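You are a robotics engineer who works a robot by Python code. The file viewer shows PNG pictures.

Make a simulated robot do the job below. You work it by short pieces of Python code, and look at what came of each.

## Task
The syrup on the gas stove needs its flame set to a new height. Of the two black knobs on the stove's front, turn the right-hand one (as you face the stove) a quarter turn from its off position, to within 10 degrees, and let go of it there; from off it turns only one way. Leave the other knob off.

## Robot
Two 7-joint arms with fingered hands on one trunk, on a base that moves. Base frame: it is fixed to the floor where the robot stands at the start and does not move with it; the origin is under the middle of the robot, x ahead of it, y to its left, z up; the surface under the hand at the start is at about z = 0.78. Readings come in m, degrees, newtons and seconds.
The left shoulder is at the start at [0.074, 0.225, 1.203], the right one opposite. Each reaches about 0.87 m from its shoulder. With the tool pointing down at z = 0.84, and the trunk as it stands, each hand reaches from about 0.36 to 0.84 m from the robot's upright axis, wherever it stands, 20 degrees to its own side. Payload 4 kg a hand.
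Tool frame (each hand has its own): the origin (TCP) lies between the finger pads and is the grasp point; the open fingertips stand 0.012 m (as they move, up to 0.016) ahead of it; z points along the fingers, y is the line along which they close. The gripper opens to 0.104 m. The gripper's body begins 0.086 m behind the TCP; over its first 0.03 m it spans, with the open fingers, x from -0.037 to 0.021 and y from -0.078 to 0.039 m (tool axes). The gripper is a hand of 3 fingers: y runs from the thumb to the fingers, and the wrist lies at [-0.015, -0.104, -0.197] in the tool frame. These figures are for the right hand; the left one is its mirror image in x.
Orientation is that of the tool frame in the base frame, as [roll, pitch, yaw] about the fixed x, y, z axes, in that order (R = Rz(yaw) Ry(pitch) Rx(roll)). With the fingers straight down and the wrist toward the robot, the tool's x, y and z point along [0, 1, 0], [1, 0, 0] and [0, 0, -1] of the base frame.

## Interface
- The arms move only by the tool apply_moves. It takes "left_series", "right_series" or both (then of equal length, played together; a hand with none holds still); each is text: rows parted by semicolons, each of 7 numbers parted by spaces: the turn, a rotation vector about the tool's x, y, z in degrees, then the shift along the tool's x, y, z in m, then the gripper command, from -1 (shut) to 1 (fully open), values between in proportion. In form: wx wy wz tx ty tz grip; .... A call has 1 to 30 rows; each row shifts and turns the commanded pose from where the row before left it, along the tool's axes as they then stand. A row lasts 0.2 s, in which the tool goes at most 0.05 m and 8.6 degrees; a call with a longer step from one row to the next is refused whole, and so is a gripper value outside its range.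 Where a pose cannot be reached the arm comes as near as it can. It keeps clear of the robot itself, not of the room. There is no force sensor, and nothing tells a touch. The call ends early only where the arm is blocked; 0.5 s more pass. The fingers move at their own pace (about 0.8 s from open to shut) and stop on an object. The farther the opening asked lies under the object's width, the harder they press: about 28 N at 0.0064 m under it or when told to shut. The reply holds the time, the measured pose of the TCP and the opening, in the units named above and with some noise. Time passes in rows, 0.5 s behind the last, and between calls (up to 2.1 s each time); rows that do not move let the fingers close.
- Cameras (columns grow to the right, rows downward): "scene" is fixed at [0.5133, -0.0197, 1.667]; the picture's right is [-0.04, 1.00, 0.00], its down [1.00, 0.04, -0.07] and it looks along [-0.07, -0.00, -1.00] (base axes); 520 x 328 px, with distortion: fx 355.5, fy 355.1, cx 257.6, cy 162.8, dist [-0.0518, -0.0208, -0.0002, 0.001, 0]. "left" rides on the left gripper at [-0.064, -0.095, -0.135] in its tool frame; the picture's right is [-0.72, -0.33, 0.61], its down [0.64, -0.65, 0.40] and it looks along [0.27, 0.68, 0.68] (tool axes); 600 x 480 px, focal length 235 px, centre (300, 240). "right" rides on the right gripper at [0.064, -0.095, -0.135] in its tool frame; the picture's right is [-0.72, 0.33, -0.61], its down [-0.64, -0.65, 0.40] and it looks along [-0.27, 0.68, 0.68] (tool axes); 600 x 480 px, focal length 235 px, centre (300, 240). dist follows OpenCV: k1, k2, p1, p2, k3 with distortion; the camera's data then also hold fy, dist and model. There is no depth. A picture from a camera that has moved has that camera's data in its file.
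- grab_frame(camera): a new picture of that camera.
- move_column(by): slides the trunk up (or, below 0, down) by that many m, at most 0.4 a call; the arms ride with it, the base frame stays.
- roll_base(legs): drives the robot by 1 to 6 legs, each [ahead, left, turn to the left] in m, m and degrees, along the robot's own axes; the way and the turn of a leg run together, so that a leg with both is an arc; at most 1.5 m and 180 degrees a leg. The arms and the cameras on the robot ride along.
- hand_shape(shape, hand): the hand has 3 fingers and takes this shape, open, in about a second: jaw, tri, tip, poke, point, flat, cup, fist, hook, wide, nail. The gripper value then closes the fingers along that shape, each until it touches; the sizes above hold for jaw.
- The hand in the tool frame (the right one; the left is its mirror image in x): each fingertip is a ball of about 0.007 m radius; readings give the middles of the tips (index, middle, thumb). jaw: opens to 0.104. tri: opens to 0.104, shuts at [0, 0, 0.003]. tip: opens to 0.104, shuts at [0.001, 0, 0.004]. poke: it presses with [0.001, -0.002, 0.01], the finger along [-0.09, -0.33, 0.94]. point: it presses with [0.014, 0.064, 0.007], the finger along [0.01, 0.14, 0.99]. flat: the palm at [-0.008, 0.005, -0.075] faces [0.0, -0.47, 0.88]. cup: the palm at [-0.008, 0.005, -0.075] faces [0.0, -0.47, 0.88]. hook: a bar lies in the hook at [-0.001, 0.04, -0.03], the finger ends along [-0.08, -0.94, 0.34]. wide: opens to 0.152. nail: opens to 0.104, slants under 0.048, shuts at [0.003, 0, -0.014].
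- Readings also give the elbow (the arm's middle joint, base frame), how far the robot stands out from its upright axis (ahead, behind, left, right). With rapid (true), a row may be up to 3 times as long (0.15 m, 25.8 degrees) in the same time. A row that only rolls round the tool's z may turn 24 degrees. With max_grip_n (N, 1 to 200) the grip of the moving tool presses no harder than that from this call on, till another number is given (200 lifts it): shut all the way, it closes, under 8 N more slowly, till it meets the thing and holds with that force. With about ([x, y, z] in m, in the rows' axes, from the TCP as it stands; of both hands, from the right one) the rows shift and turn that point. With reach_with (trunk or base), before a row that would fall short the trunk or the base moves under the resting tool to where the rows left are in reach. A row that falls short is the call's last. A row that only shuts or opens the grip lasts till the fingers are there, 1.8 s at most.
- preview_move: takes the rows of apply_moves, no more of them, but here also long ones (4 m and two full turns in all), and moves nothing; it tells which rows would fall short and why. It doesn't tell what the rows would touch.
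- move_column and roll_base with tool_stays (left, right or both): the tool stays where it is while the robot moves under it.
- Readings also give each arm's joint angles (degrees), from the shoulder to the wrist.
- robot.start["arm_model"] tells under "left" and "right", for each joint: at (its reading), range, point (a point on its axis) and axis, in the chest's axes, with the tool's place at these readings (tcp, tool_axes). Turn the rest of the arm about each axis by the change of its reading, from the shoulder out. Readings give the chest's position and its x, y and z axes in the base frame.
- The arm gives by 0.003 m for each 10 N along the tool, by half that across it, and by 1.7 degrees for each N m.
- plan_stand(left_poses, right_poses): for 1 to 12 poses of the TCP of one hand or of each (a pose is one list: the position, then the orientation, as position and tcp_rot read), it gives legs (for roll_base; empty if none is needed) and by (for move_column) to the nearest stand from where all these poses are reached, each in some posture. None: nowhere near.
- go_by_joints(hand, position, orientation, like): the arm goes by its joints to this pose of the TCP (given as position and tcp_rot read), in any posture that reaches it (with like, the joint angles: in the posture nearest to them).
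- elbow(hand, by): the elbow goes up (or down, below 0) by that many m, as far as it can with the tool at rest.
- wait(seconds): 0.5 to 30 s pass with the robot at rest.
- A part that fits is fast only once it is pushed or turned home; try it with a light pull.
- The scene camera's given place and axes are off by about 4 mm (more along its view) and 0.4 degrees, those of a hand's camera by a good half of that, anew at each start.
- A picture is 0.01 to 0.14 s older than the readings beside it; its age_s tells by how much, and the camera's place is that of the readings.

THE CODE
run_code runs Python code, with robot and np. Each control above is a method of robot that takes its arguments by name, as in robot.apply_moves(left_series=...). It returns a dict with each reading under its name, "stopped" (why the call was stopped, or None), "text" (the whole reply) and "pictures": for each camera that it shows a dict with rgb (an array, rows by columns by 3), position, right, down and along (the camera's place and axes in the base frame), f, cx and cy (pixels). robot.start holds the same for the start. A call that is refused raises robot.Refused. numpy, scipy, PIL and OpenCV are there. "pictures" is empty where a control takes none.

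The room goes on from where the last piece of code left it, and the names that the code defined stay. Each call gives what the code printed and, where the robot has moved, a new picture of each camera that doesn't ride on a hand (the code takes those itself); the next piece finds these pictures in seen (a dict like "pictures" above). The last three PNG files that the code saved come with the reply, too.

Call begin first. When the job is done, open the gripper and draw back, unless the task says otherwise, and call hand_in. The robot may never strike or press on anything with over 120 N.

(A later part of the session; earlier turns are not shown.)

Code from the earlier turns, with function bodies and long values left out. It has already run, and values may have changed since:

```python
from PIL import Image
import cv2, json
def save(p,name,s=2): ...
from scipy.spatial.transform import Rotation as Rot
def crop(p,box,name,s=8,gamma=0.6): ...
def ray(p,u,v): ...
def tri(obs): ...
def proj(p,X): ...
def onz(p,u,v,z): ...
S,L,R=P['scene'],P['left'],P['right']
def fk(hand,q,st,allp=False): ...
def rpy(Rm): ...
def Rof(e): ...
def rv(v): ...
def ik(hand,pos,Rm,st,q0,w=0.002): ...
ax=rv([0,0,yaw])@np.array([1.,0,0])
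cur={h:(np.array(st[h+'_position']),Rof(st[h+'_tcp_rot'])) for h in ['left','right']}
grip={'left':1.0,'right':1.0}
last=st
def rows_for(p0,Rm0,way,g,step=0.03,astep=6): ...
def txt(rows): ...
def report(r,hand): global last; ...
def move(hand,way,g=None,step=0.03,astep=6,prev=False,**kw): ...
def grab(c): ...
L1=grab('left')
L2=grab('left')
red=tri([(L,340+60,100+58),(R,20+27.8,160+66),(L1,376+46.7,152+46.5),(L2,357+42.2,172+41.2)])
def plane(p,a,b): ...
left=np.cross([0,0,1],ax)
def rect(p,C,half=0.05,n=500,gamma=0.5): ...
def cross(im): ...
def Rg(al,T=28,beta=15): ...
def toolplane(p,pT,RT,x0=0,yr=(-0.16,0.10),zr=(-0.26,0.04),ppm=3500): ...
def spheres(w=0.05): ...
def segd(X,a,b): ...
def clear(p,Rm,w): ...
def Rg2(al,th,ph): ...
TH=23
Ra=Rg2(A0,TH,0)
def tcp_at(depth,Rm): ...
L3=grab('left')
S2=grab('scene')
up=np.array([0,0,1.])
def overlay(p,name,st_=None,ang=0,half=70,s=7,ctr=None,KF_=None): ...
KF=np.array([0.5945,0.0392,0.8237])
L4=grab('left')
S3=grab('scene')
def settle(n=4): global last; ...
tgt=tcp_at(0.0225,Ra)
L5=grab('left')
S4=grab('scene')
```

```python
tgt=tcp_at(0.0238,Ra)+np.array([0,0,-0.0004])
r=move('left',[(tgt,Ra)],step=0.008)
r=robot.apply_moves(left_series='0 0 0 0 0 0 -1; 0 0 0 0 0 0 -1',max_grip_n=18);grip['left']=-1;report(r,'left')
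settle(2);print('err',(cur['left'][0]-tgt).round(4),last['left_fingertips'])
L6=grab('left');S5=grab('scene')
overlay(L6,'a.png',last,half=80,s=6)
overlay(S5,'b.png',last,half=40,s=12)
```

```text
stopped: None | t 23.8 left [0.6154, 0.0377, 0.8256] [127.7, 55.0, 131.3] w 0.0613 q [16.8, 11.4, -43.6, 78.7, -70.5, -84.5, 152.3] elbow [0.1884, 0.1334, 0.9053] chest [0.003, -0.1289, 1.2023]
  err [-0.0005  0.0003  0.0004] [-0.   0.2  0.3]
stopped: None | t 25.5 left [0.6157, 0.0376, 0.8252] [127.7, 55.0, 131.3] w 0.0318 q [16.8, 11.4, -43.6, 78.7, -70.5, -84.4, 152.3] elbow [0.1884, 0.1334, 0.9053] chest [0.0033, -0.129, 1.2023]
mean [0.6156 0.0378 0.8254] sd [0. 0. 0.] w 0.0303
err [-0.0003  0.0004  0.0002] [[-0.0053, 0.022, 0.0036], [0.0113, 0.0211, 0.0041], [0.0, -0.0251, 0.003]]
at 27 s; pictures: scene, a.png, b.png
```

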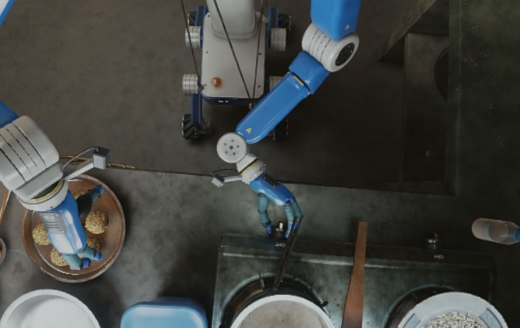

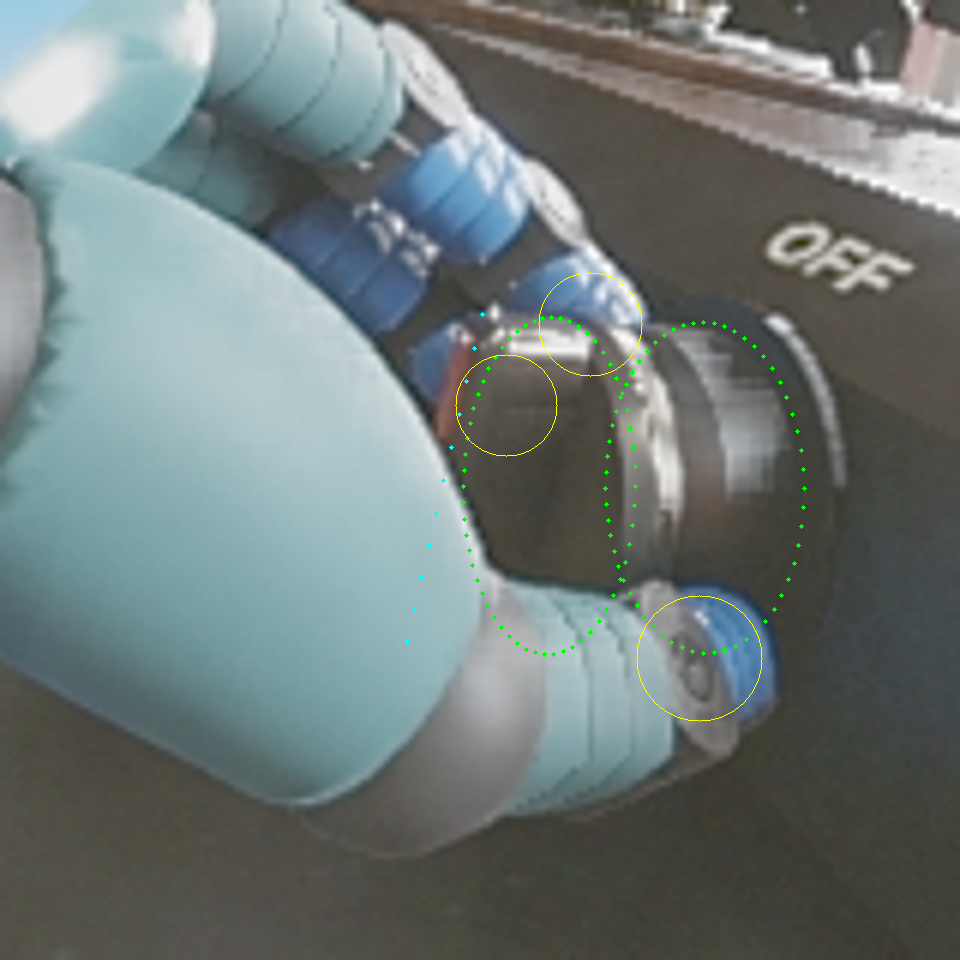

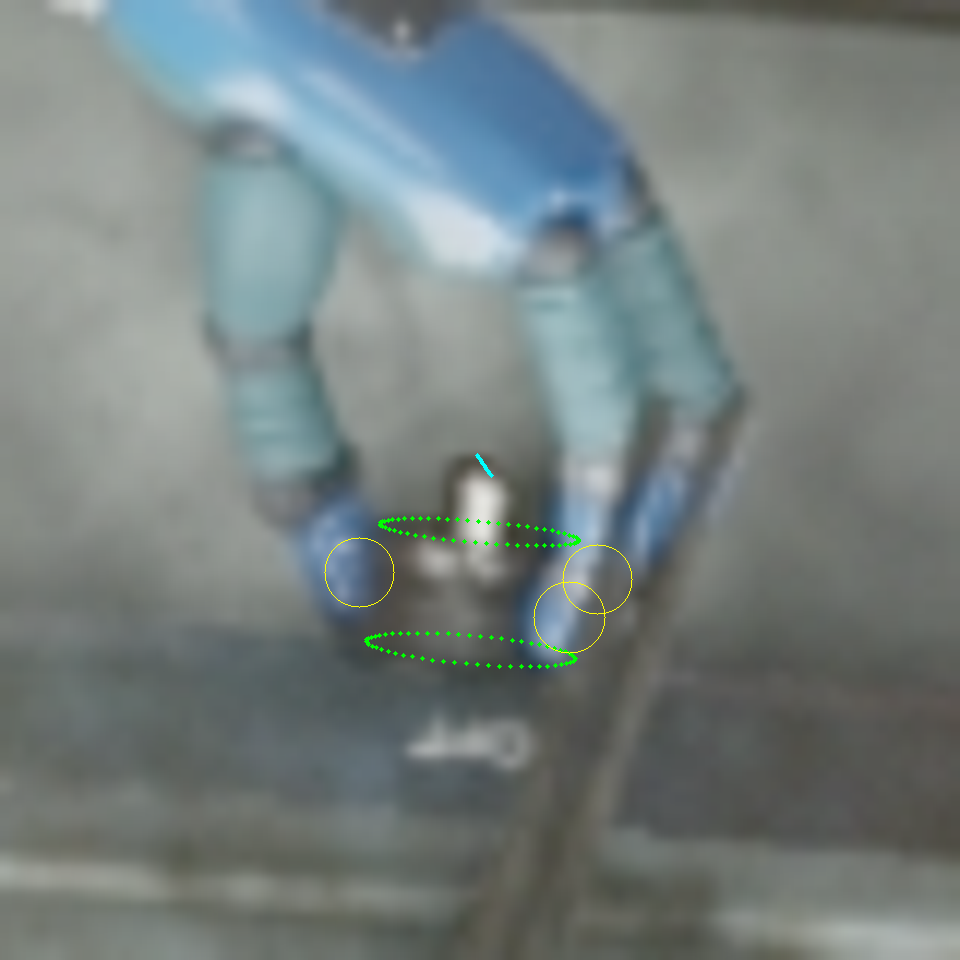

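```python
def turn(deg,stepdeg=3):
    p,Rm=cur['left']
    c=KF+ax*((p-KF)@ax)
    ab=Rm.T@(c-p);w=Rm.T@(-ax)
    n=int(np.ceil(abs(deg)/stepdeg))
    rows=[list(w*deg/n)+[0,0,0,grip['left']]]*n
    r=robot.apply_moves(left_series=txt(rows),about=[float(v) for v in ab]);report(r,'left')
    if r['stopped']:print(r['text'])
    settle(2)
    d=Rot.from_matrix(cur['left'][1]@Ra.T).as_rotvec(degrees=True);print('hand turn',(d@-ax).round(1),d.round(1),last['left_fingertips'])
turn(15)
L7=grab('left');S6=grab('scene')
overlay(L7,'a.png',last,ang=15,half=80,s=6)
overlay(S6,'b.png',last,ang=15,half=40,s=12)
```

```text
stopped: None | t 27.8 left [0.6152, 0.0382, 0.8258] [151.5, 64.2, 151.6] w 0.0303 q [14.6, 11.6, -39.7, 85.8, -61.6, -81.2, 155.7] elbow [0.1756, 0.1347, 0.9002] chest [0.0034, -0.1286, 1.2023]
mean [0.6152 0.0382 0.8258] sd [0. 0. 0.] w 0.0303
hand turn 15.1 [-15.1   0.8   0. ] [[-0.0053, 0.022, 0.0036], [0.0105, 0.0207, 0.0049], [0.0, -0.0251, 0.003]]
at 29 s; pictures: scene, a.png, b.png
```

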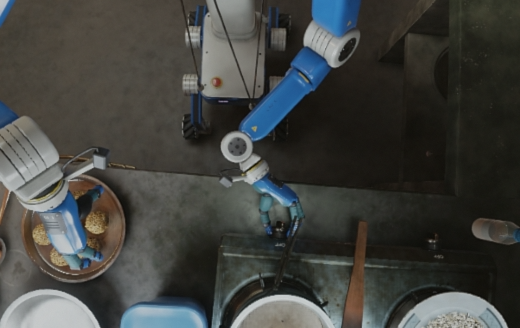

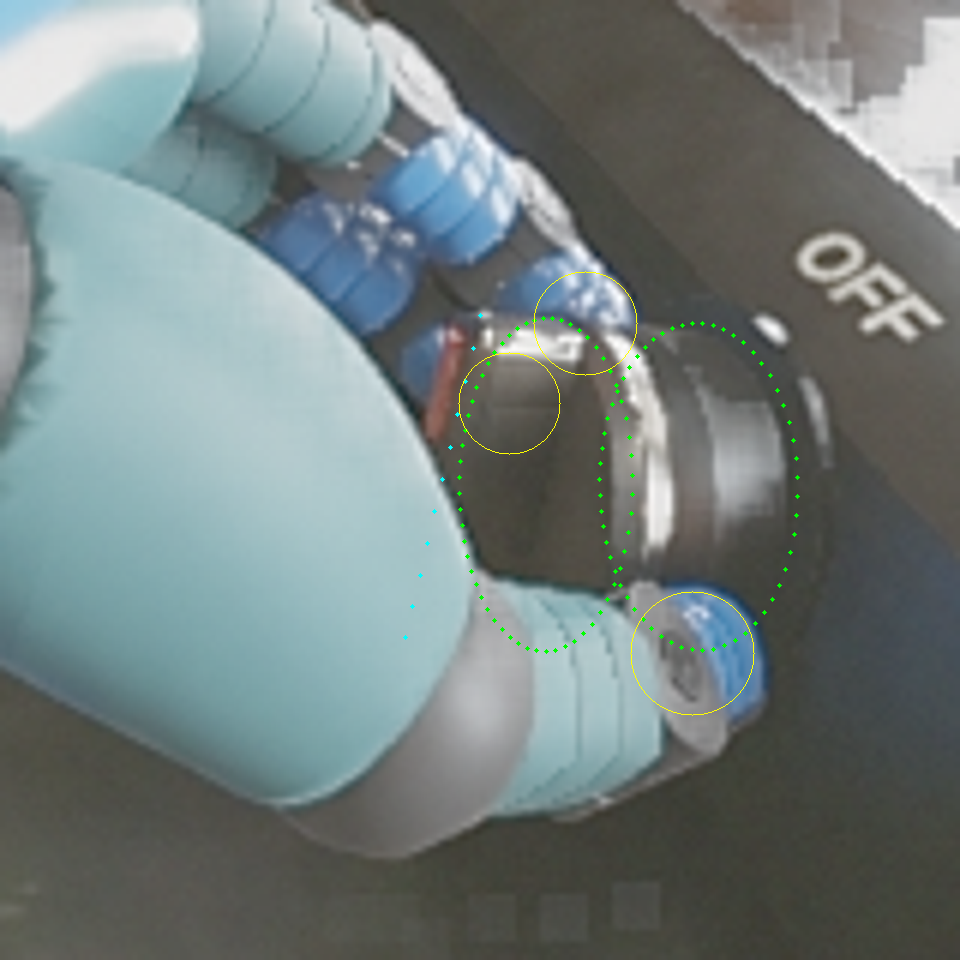

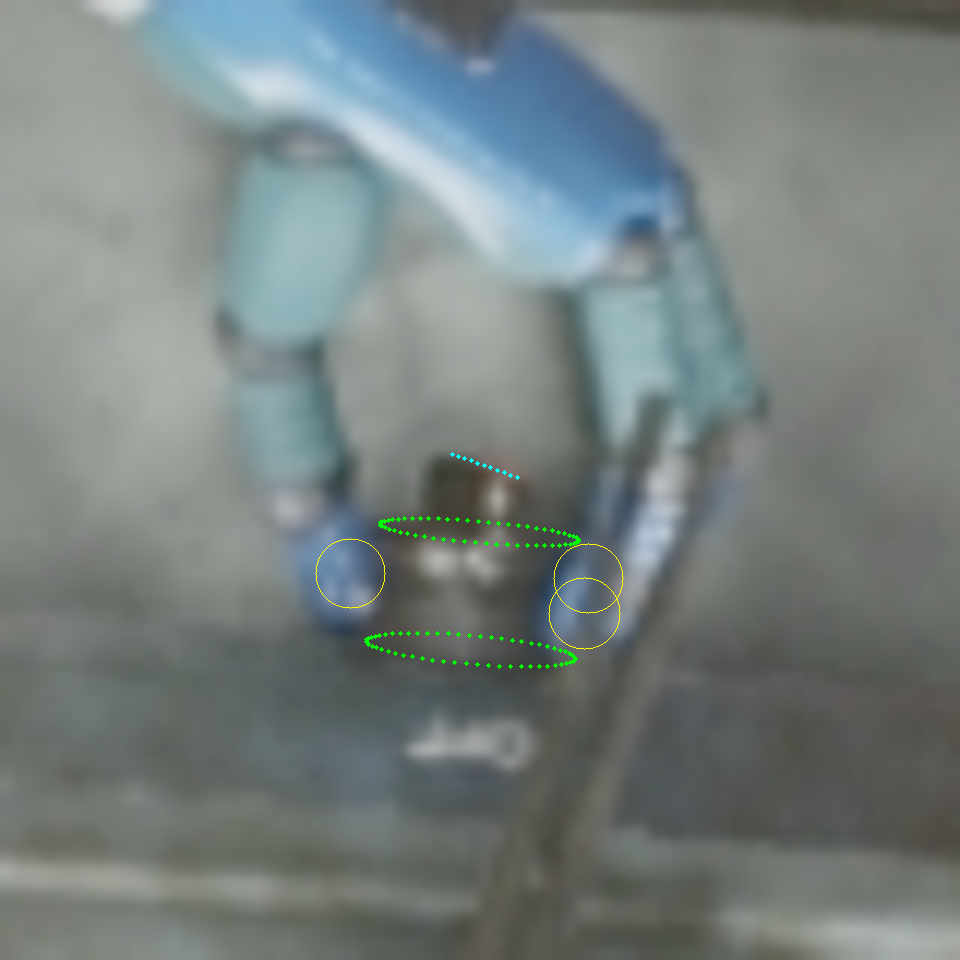

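```python
print([np.round(clear(tcp_at(0.0238,Rg2(a,TH,0)),Rg2(a,TH,0),w),4) for a,w in [(21,0.035),(21,0.056)]])
turn(33)
L8=grab('left');S7=grab('scene')
overlay(L8,'a.png',last,ang=48,half=80,s=6)
overlay(S7,'b.png',last,ang=48,half=40,s=12)
```

```text
[array([1.74e-02, 5.51e-02, 5.00e-03, 1.00e+00, 1.30e+01]), array([1.40e-02, 5.51e-02, 5.00e-03, 1.00e+00, 1.30e+01])]
stopped: None | t 31.9 left [0.6165, 0.0387, 0.8253] [-135.4, 59.2, -141.7] w 0.0303 q [9.1, 10.0, -28.1, 98.0, -39.6, -71.9, 160.0] elbow [0.1508, 0.1377, 0.891] chest [0.0034, -0.129, 1.2018]
mean [0.6165 0.0387 0.8252] sd [0. 0. 0.] w 0.0303
hand turn 48.1 [-48.    1.8   0.2] [[-0.0053, 0.022, 0.0036], [0.0116, 0.0213, 0.0045], [0.0, -0.0251, 0.003]]
at 33 s; pictures: scene, a.png, b.png
```

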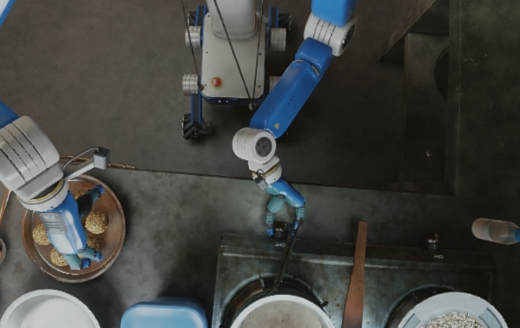

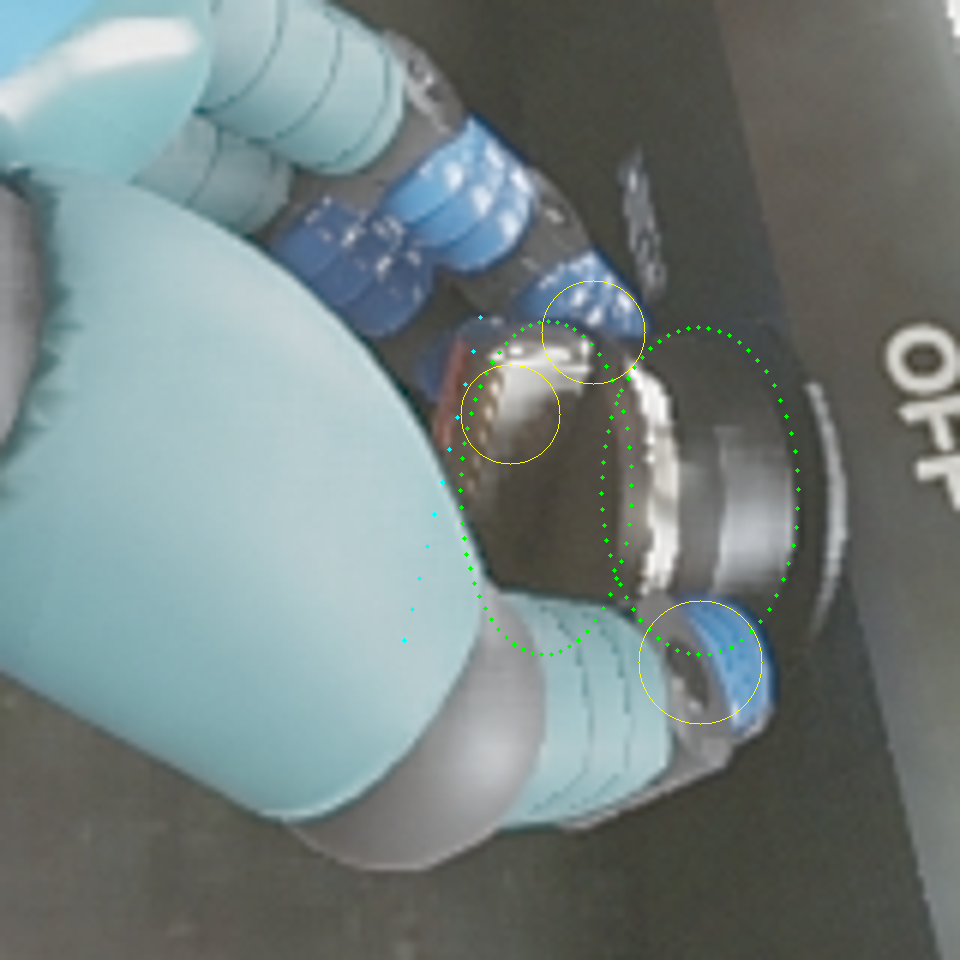

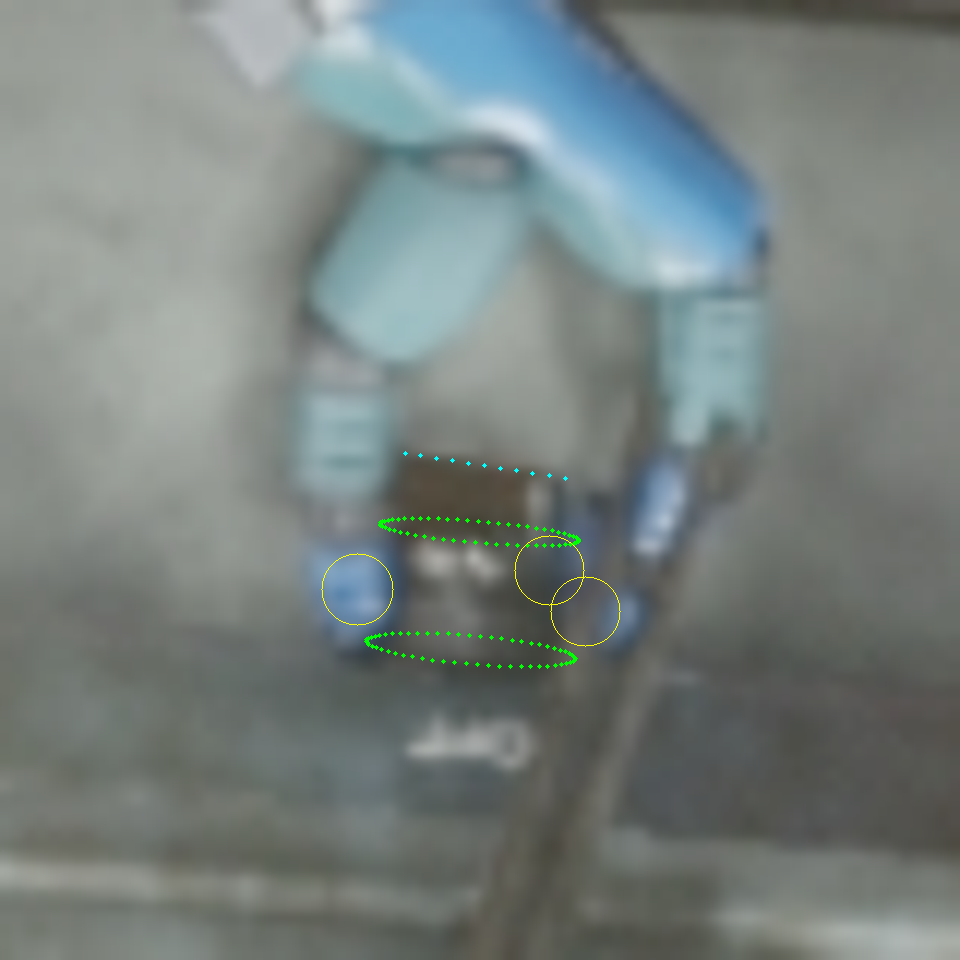

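```python
r=robot.apply_moves(left_series='0 0 0 0 0 0 0.15; 0 0 0 0 0 0 0.15');grip['left']=0.15;report(r,'left')
assert r['left_grip_width']>0.053
turn(-46,4)
L9=grab('left');S8=grab('scene')
overlay(L9,'a.png',last,ang=48,half=80,s=6)
overlay(S8,'b.png',last,ang=48,half=40,s=12)
print(cur['left'][0]-tcp_at(0.0238,cur['left'][1]), proj(L9,KF+ax*0.005))
```

```text
stopped: None | t 34.3 left [0.6164, 0.0387, 0.8265] [-135.4, 59.2, -141.8] w 0.0598 q [9.2, 10.0, -28.1, 98.1, -39.5, -72.0, 159.8] elbow [0.1463, 0.1337, 0.8945] chest [0.0028, -0.1282, 1.2012]
stopped: None | t 38.1 left [0.6155, 0.0352, 0.8254] [130.0, 56.6, 133.1] w 0.0598 q [16.8, 11.4, -43.5, 79.2, -69.4, -84.2, 153.3] elbow [0.1875, 0.1318, 0.9047] chest [0.003, -0.1283, 1.2017]
mean [0.6152 0.0356 0.8251] sd [0. 0. 0.] w 0.0598
hand turn 2.0 [-2.  -0.   0.2] [[-0.006, 0.0367, 0.0038], [0.0115, 0.0369, 0.0044], [0.0004, -0.038, 0.0035]]
[-0.00067661 -0.00184733 -0.00049306] [288.0274652  285.64191615]
at 39 s; pictures: scene, a.png, b.png
```

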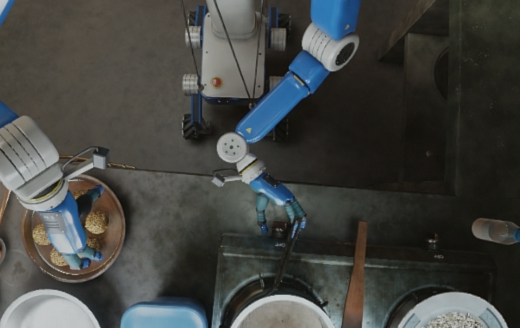

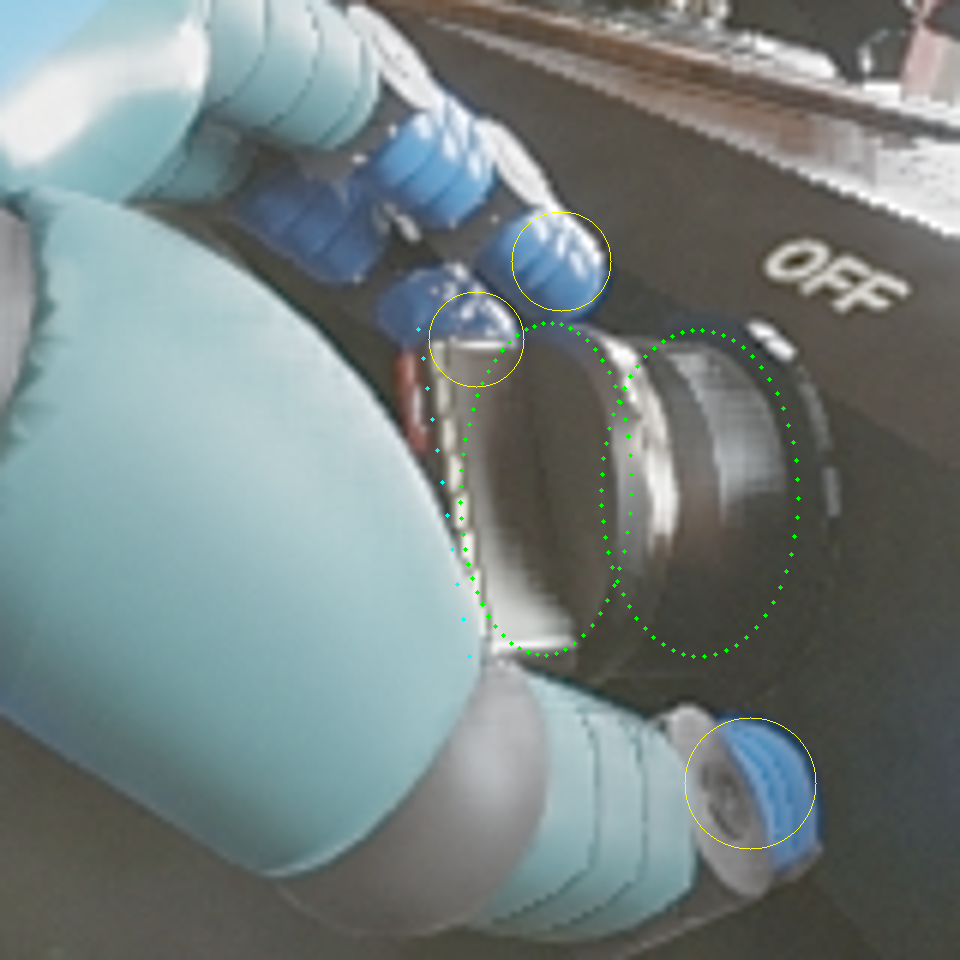

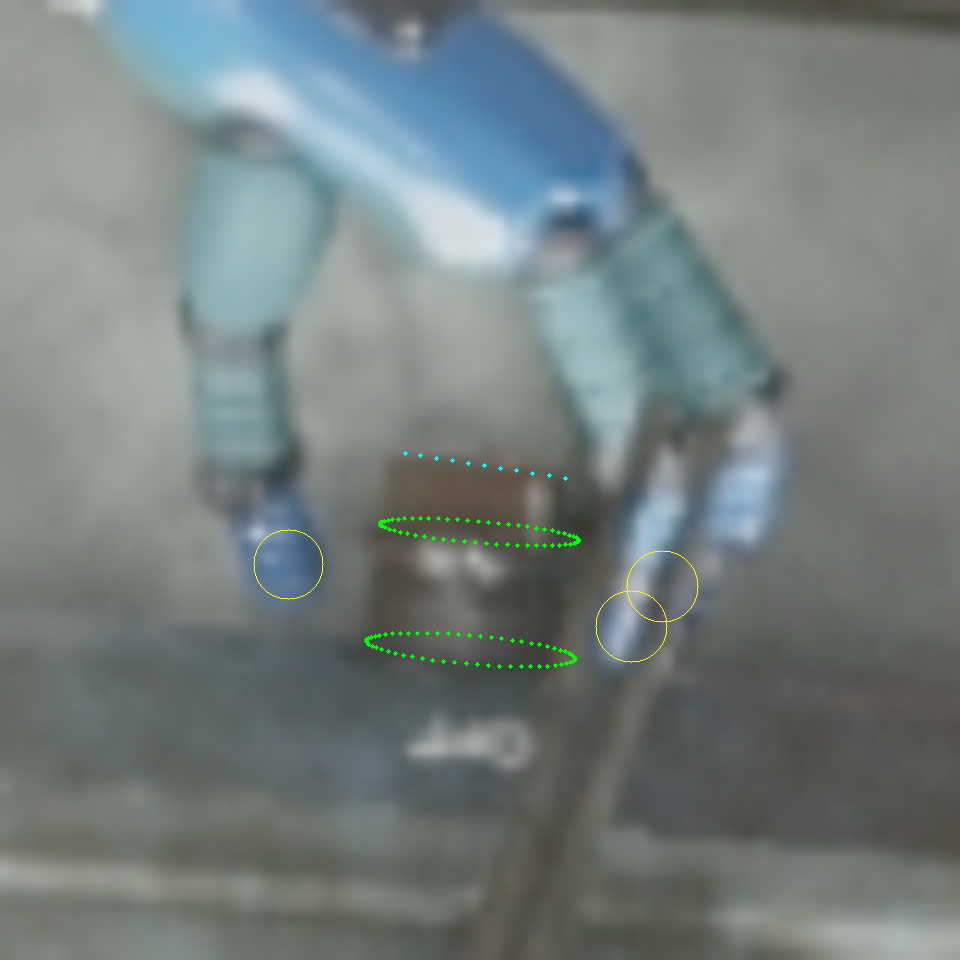

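```python
Rb=cur['left'][1]
tgt=tcp_at(0.0238,Rb)+np.array([0,-0.0004,-0.0006])
r=move('left',[(tgt,Rb)],step=0.008)
r=robot.apply_moves(left_series='0 0 0 0 0 0 -1; 0 0 0 0 0 0 -1',max_grip_n=18);grip['left']=-1;report(r,'left')
settle(2);print('err',(cur['left'][0]-tgt).round(4),last['left_fingertips'])
L10=grab('left')
overlay(L10,'a.png',last,ang=48,half=80,s=6)
assert 0.026<last['left_grip_width']<0.042
turn(42)
L11=grab('left');S9=grab('scene')
overlay(L11,'b.png',last,ang=90,half=80,s=6)
overlay(S9,'c.png',last,ang=90,half=40,s=12)
```

```text
stopped: None | t 39.7 left [0.6165, 0.0379, 0.8255] [129.7, 56.6, 132.8] w 0.0598 q [16.6, 11.6, -43.4, 79.5, -69.3, -84.1, 153.2] elbow [0.1886, 0.133, 0.9072] chest [0.0029, -0.1283, 1.2017]
  err [0.0006 0.0009 0.0005] [ 0.1 -0.1 -0. ]
stopped: None | t 41.4 left [0.6162, 0.0388, 0.8253] [130.0, 56.6, 133.1] w 0.033 q [16.7, 11.6, -43.4, 79.4, -69.3, -84.1, 153.3] elbow [0.1901, 0.1334, 0.905] chest [0.0027, -0.1281, 1.2017]
mean [0.6161 0.039  0.8252] sd [0. 0. 0.] w 0.0319
err [0.0002 0.002  0.0002] [[-0.008, 0.0209, 0.0045], [0.0099, 0.0206, 0.004], [-0.0002, -0.0247, 0.0032]]
stopped: None | t 45.7 left [0.6155, 0.0397, 0.8246] [-142.1, 61.7, -148.1] w 0.0298 q [9.4, 10.2, -29.3, 96.8, -42.6, -72.3, 159.2] elbow [0.1485, 0.1374, 0.8944] chest [0.0025, -0.1286, 1.2013]
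mean [0.6155 0.0398 0.8246] sd [0. 0. 0.] w 0.0298
hand turn 43.9 [-43.9   1.9  -0.2] [[-0.006, 0.0224, 0.0041], [0.0099, 0.0206, 0.004], [-0.0006, -0.0248, 0.0024]]
at 47 s; pictures: scene, a.png, b.png, c.png
```

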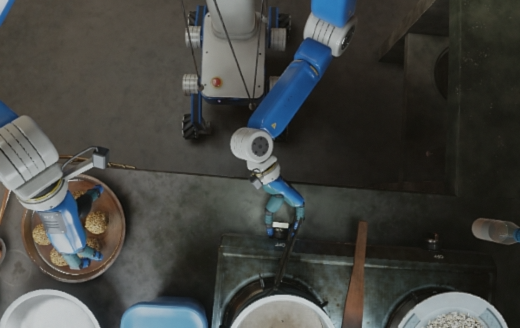

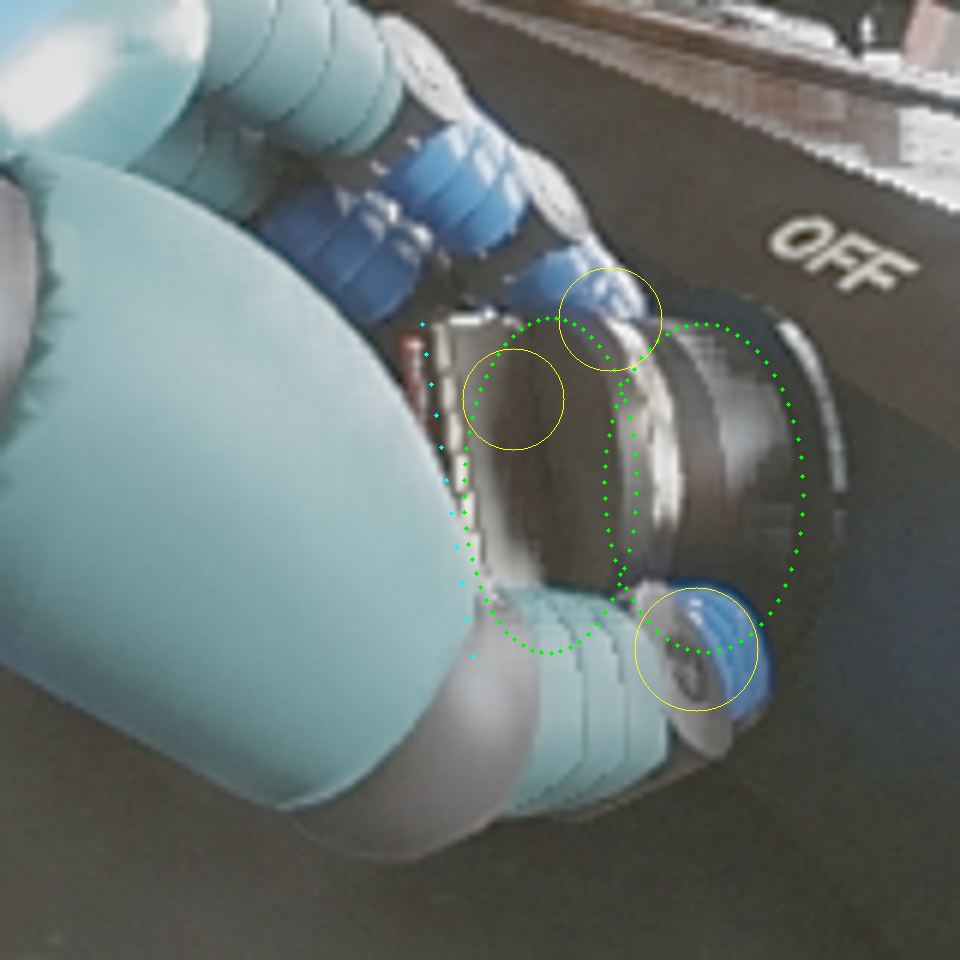

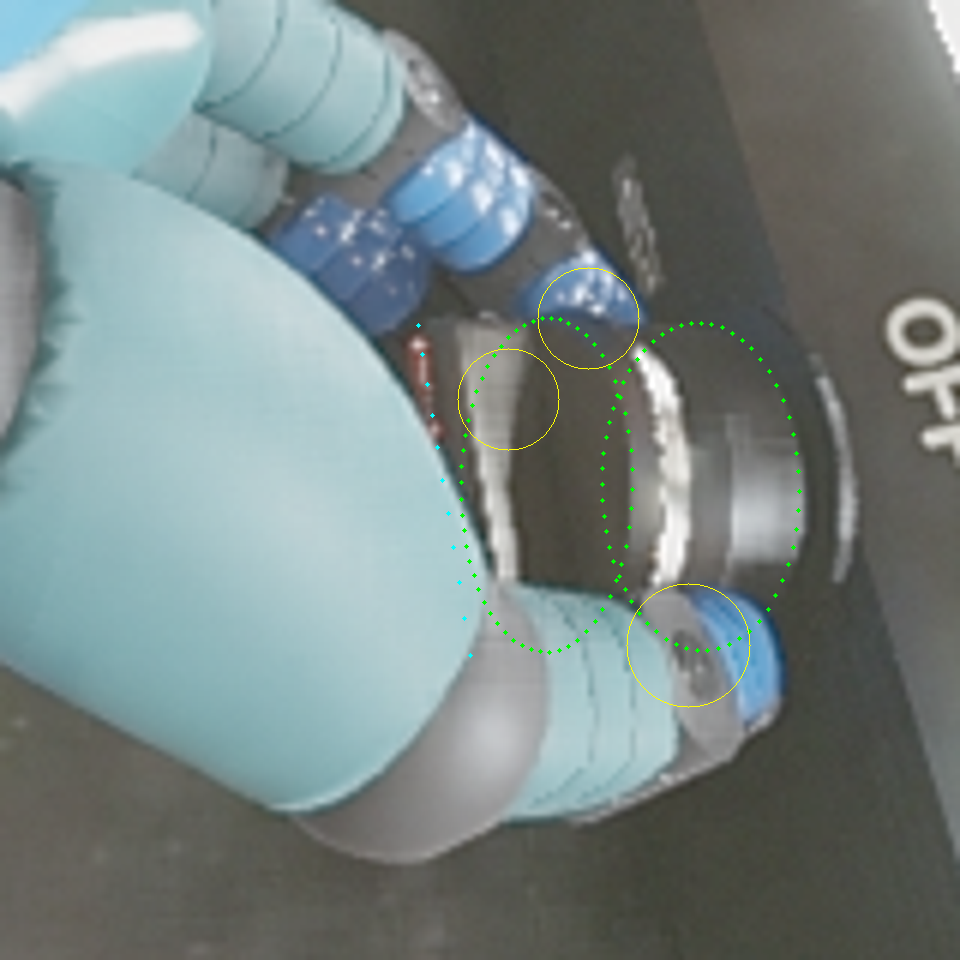

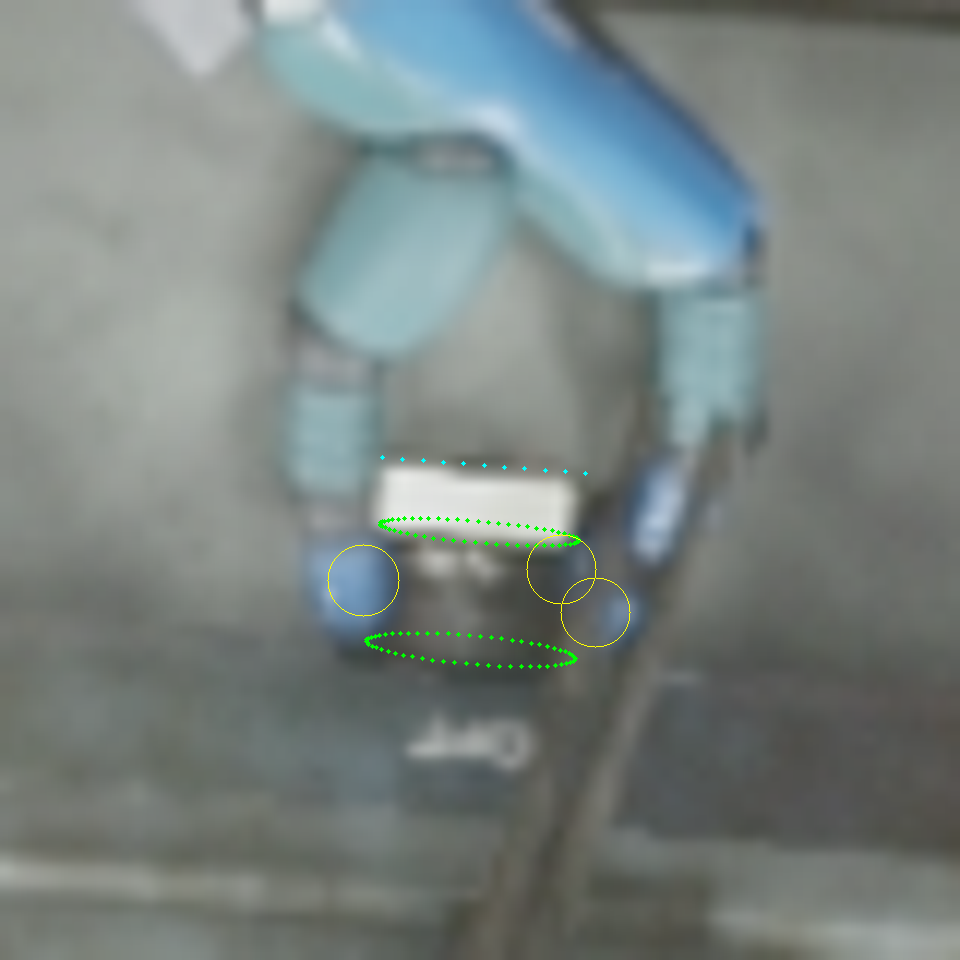

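```python
r=robot.apply_moves(left_series='0 0 0 0 0 0 0.15; 0 0 0 0 0 0 0.15');grip['left']=0.15;report(r,'left')
assert r['left_grip_width']>0.053
p,Rc=cur['left']
r=move('left',[(p-ax*0.04+up*0.002,Rc),(p-ax*0.10+up*0.02,Rc)],step=0.012)
settle(2)
L12=grab('left')
crop(L12,(0,0,600,480),'a.png',2)
Image.fromarray(np.hstack([cross(rect(p_,KF,n=700)) for p_ in [L3,L12]])).save('b.png')
```

```text
stopped: None | t 48.4 left [0.6153, 0.04, 0.8241] [-142.3, 61.6, -148.1] w 0.061 q [9.4, 10.2, -29.3, 96.8, -42.6, -72.5, 159.1] elbow [0.1485, 0.1374, 0.8944] chest [0.0028, -0.1282, 1.2012]
stopped: None | t 50.9 left [0.5171, 0.0445, 0.8426] [-142.3, 61.6, -148.1] w 0.061 q [-4.3, 14.4, -34.8, 115.9, -47.0, -78.4, 157.4] elbow [0.067, 0.1589, 0.8872] chest [0.0024, -0.128, 1.2013]
  err [ 0.0017  0.0005 -0.0015] [0. 0. 0.]
mean [0.5154 0.0441 0.8445] sd [0. 0. 0.] w 0.061
at 52 s; pictures: scene, a.png, b.png
```

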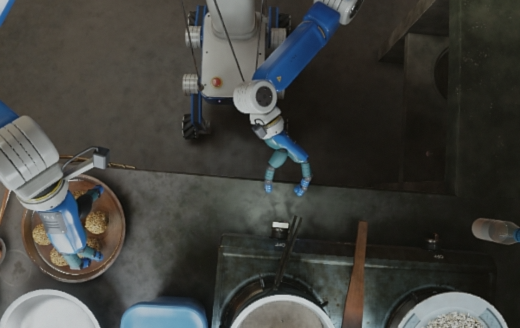

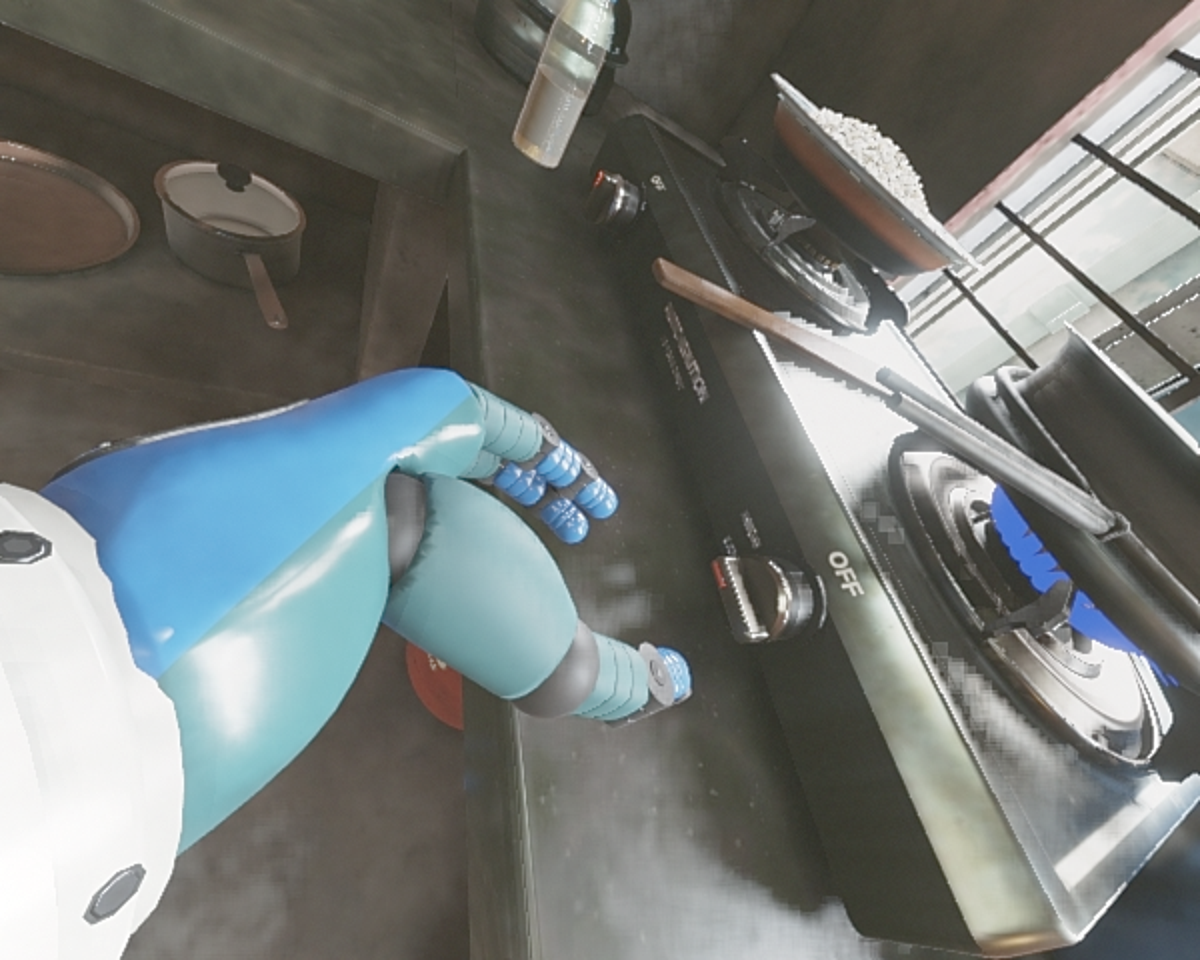

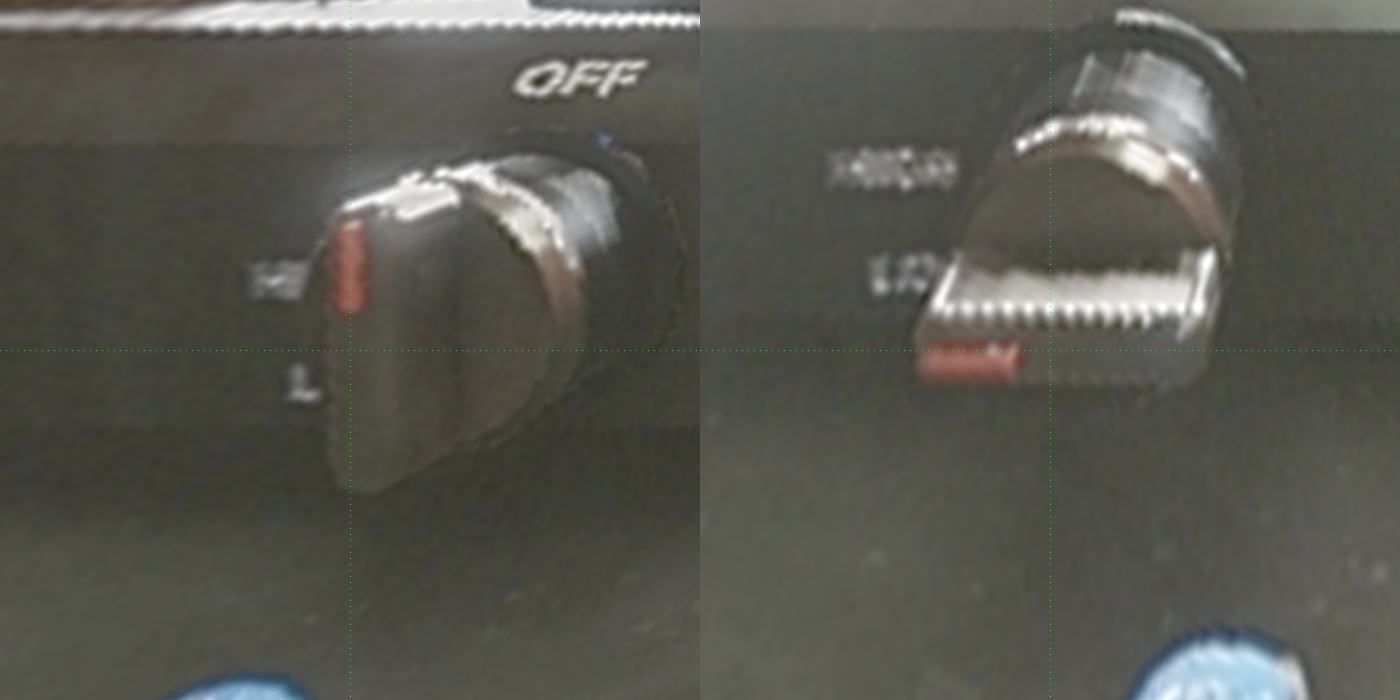

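```python
p,Rc=cur['left']
r=move('left',[(p+np.array([-0.035,0,0.06]),Rc)],step=0.015)
r=robot.apply_moves(left_series='0 0 0 0 0 0 1; 0 0 0 0 0 0 1');grip['left']=1;report(r,'left')
robot.wait(seconds=5)
L13=grab('left');S10=grab('scene')
crop(L13,(0,0,600,480),'a.png',2)
KL=KF+left*0.364
Image.fromarray(np.hstack([cross(rect(L13,KF,n=500)),cross(rect(L13,KL,n=500)),cross(rect(L2,KL,n=500))])).save('b.png')
Image.fromarray(np.vstack([S['rgb'][150:],S10['rgb'][150:]])).resize((1560,1068),Image.LANCZOS).save('c.png')
```

```text
stopped: None | t 53.3 left [0.481, 0.0426, 0.9037] [-142.4, 61.5, -148.3] w 0.061 q [-7.3, 14.2, -36.0, 129.4, -47.9, -85.9, 149.0] elbow [0.0536, 0.1576, 0.8888] chest [0.0008, -0.1282, 1.2025]
  err [ 0.0006 -0.0015 -0.0008] [-0.   0.1 -0.1]
stopped: None | t 58.7 left [0.4814, 0.0426, 0.9033] [-142.3, 61.6, -148.1] w 0.0982 q [-7.3, 14.3, -36.0, 129.4, -48.0, -85.9, 149.2] elbow [0.0536, 0.1576, 0.8888] chest [0.001, -0.1281, 1.2025]
at 64 s; pictures: scene, a.png, b.png, c.png
```

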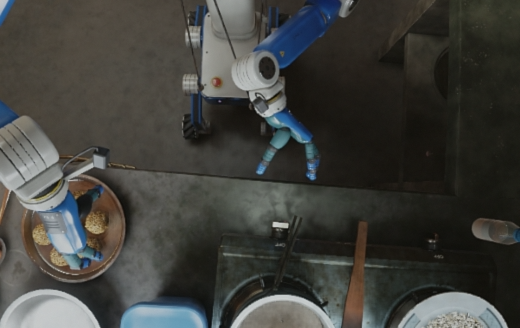

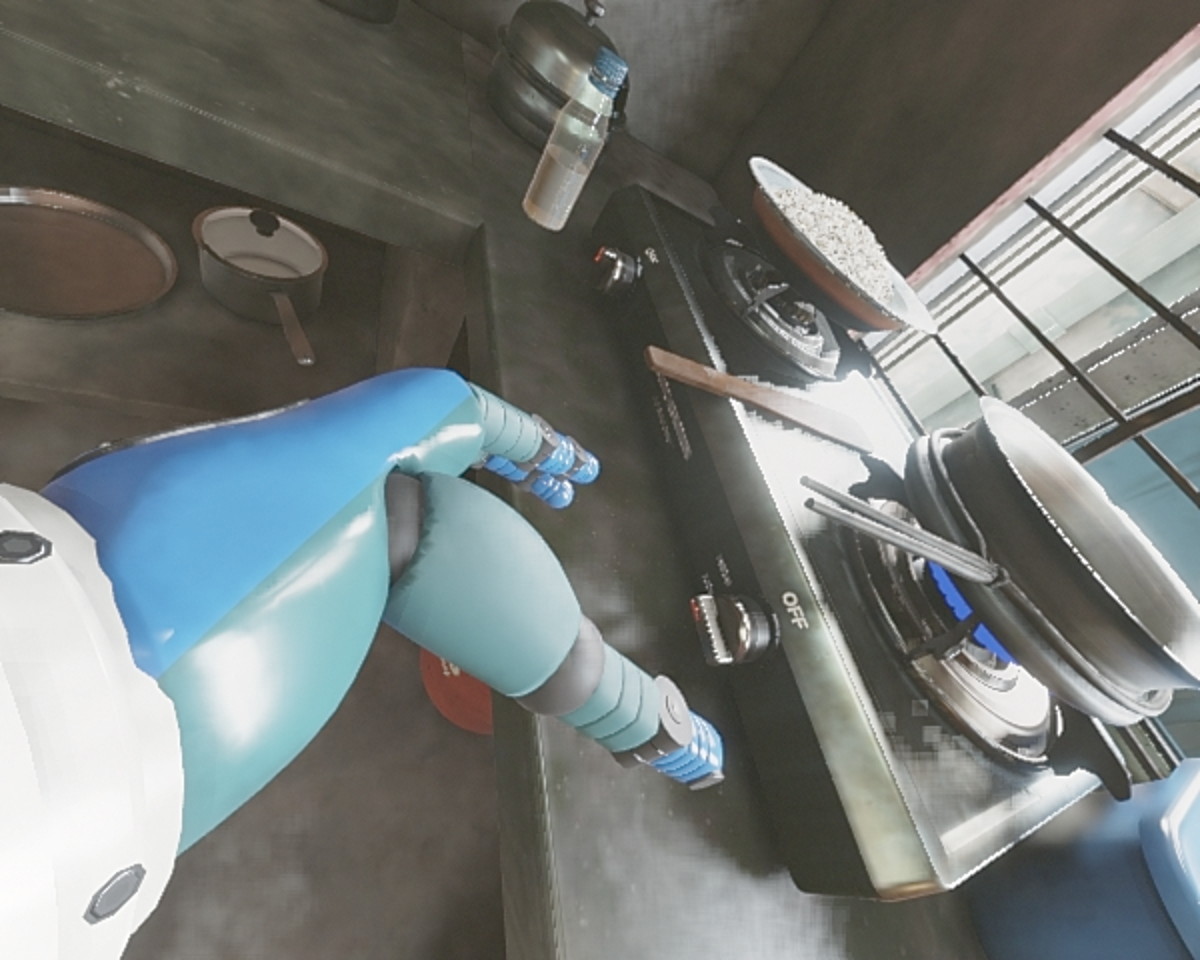

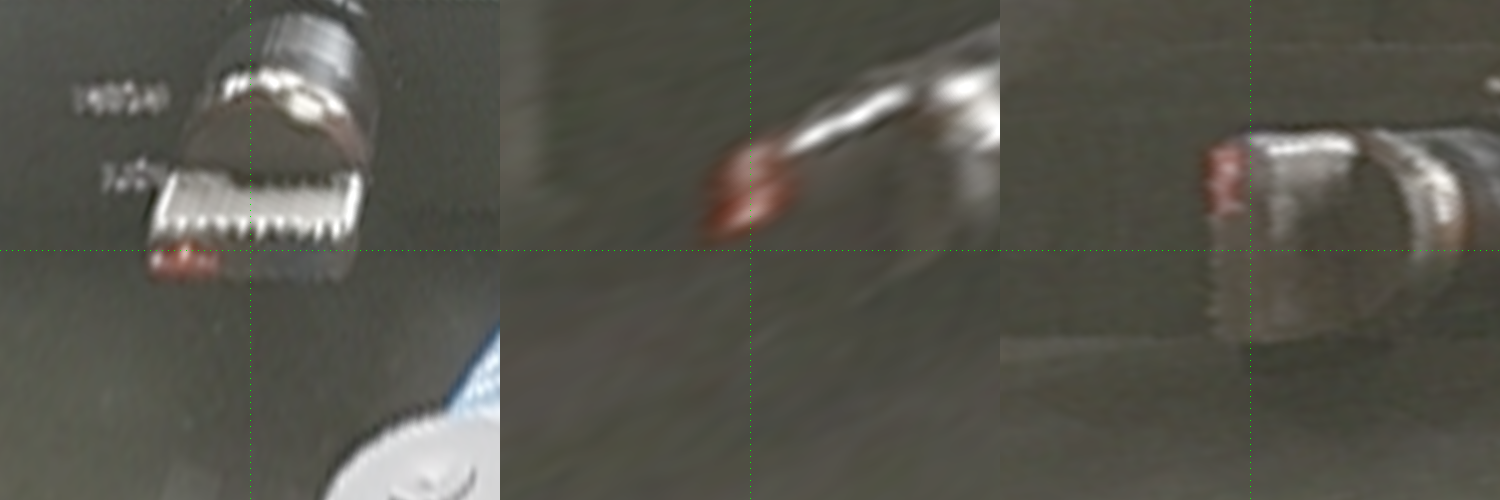

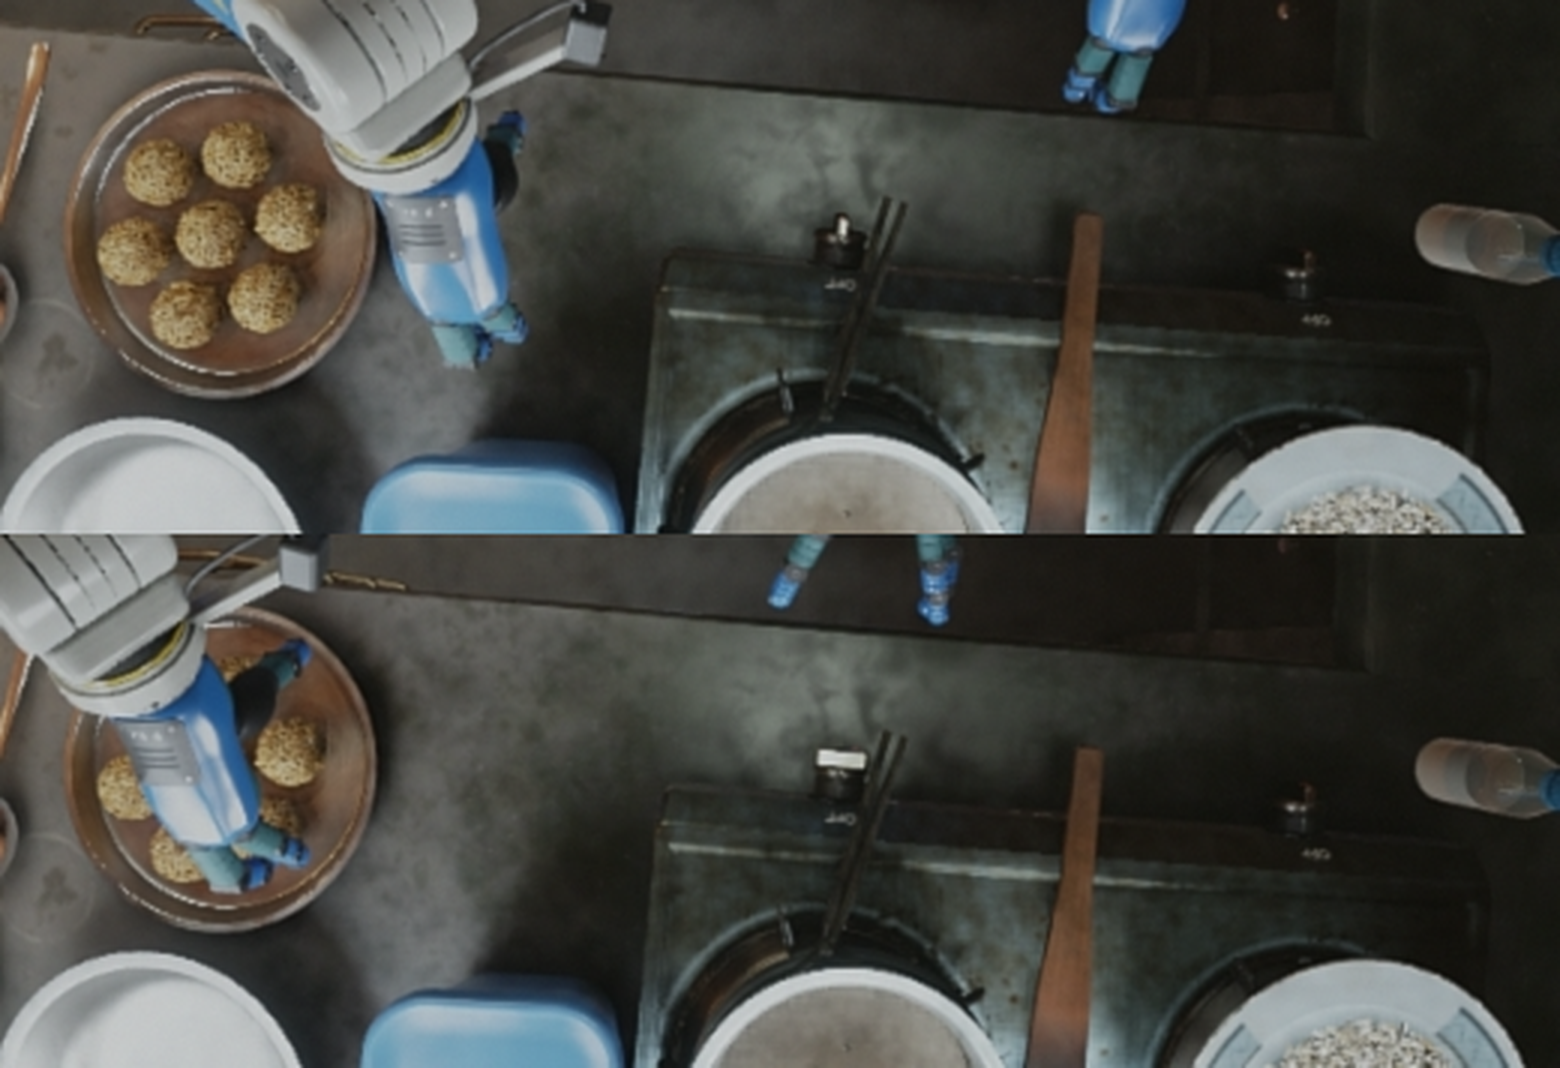

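Request:
hand_in()

```text
Handed in.
```

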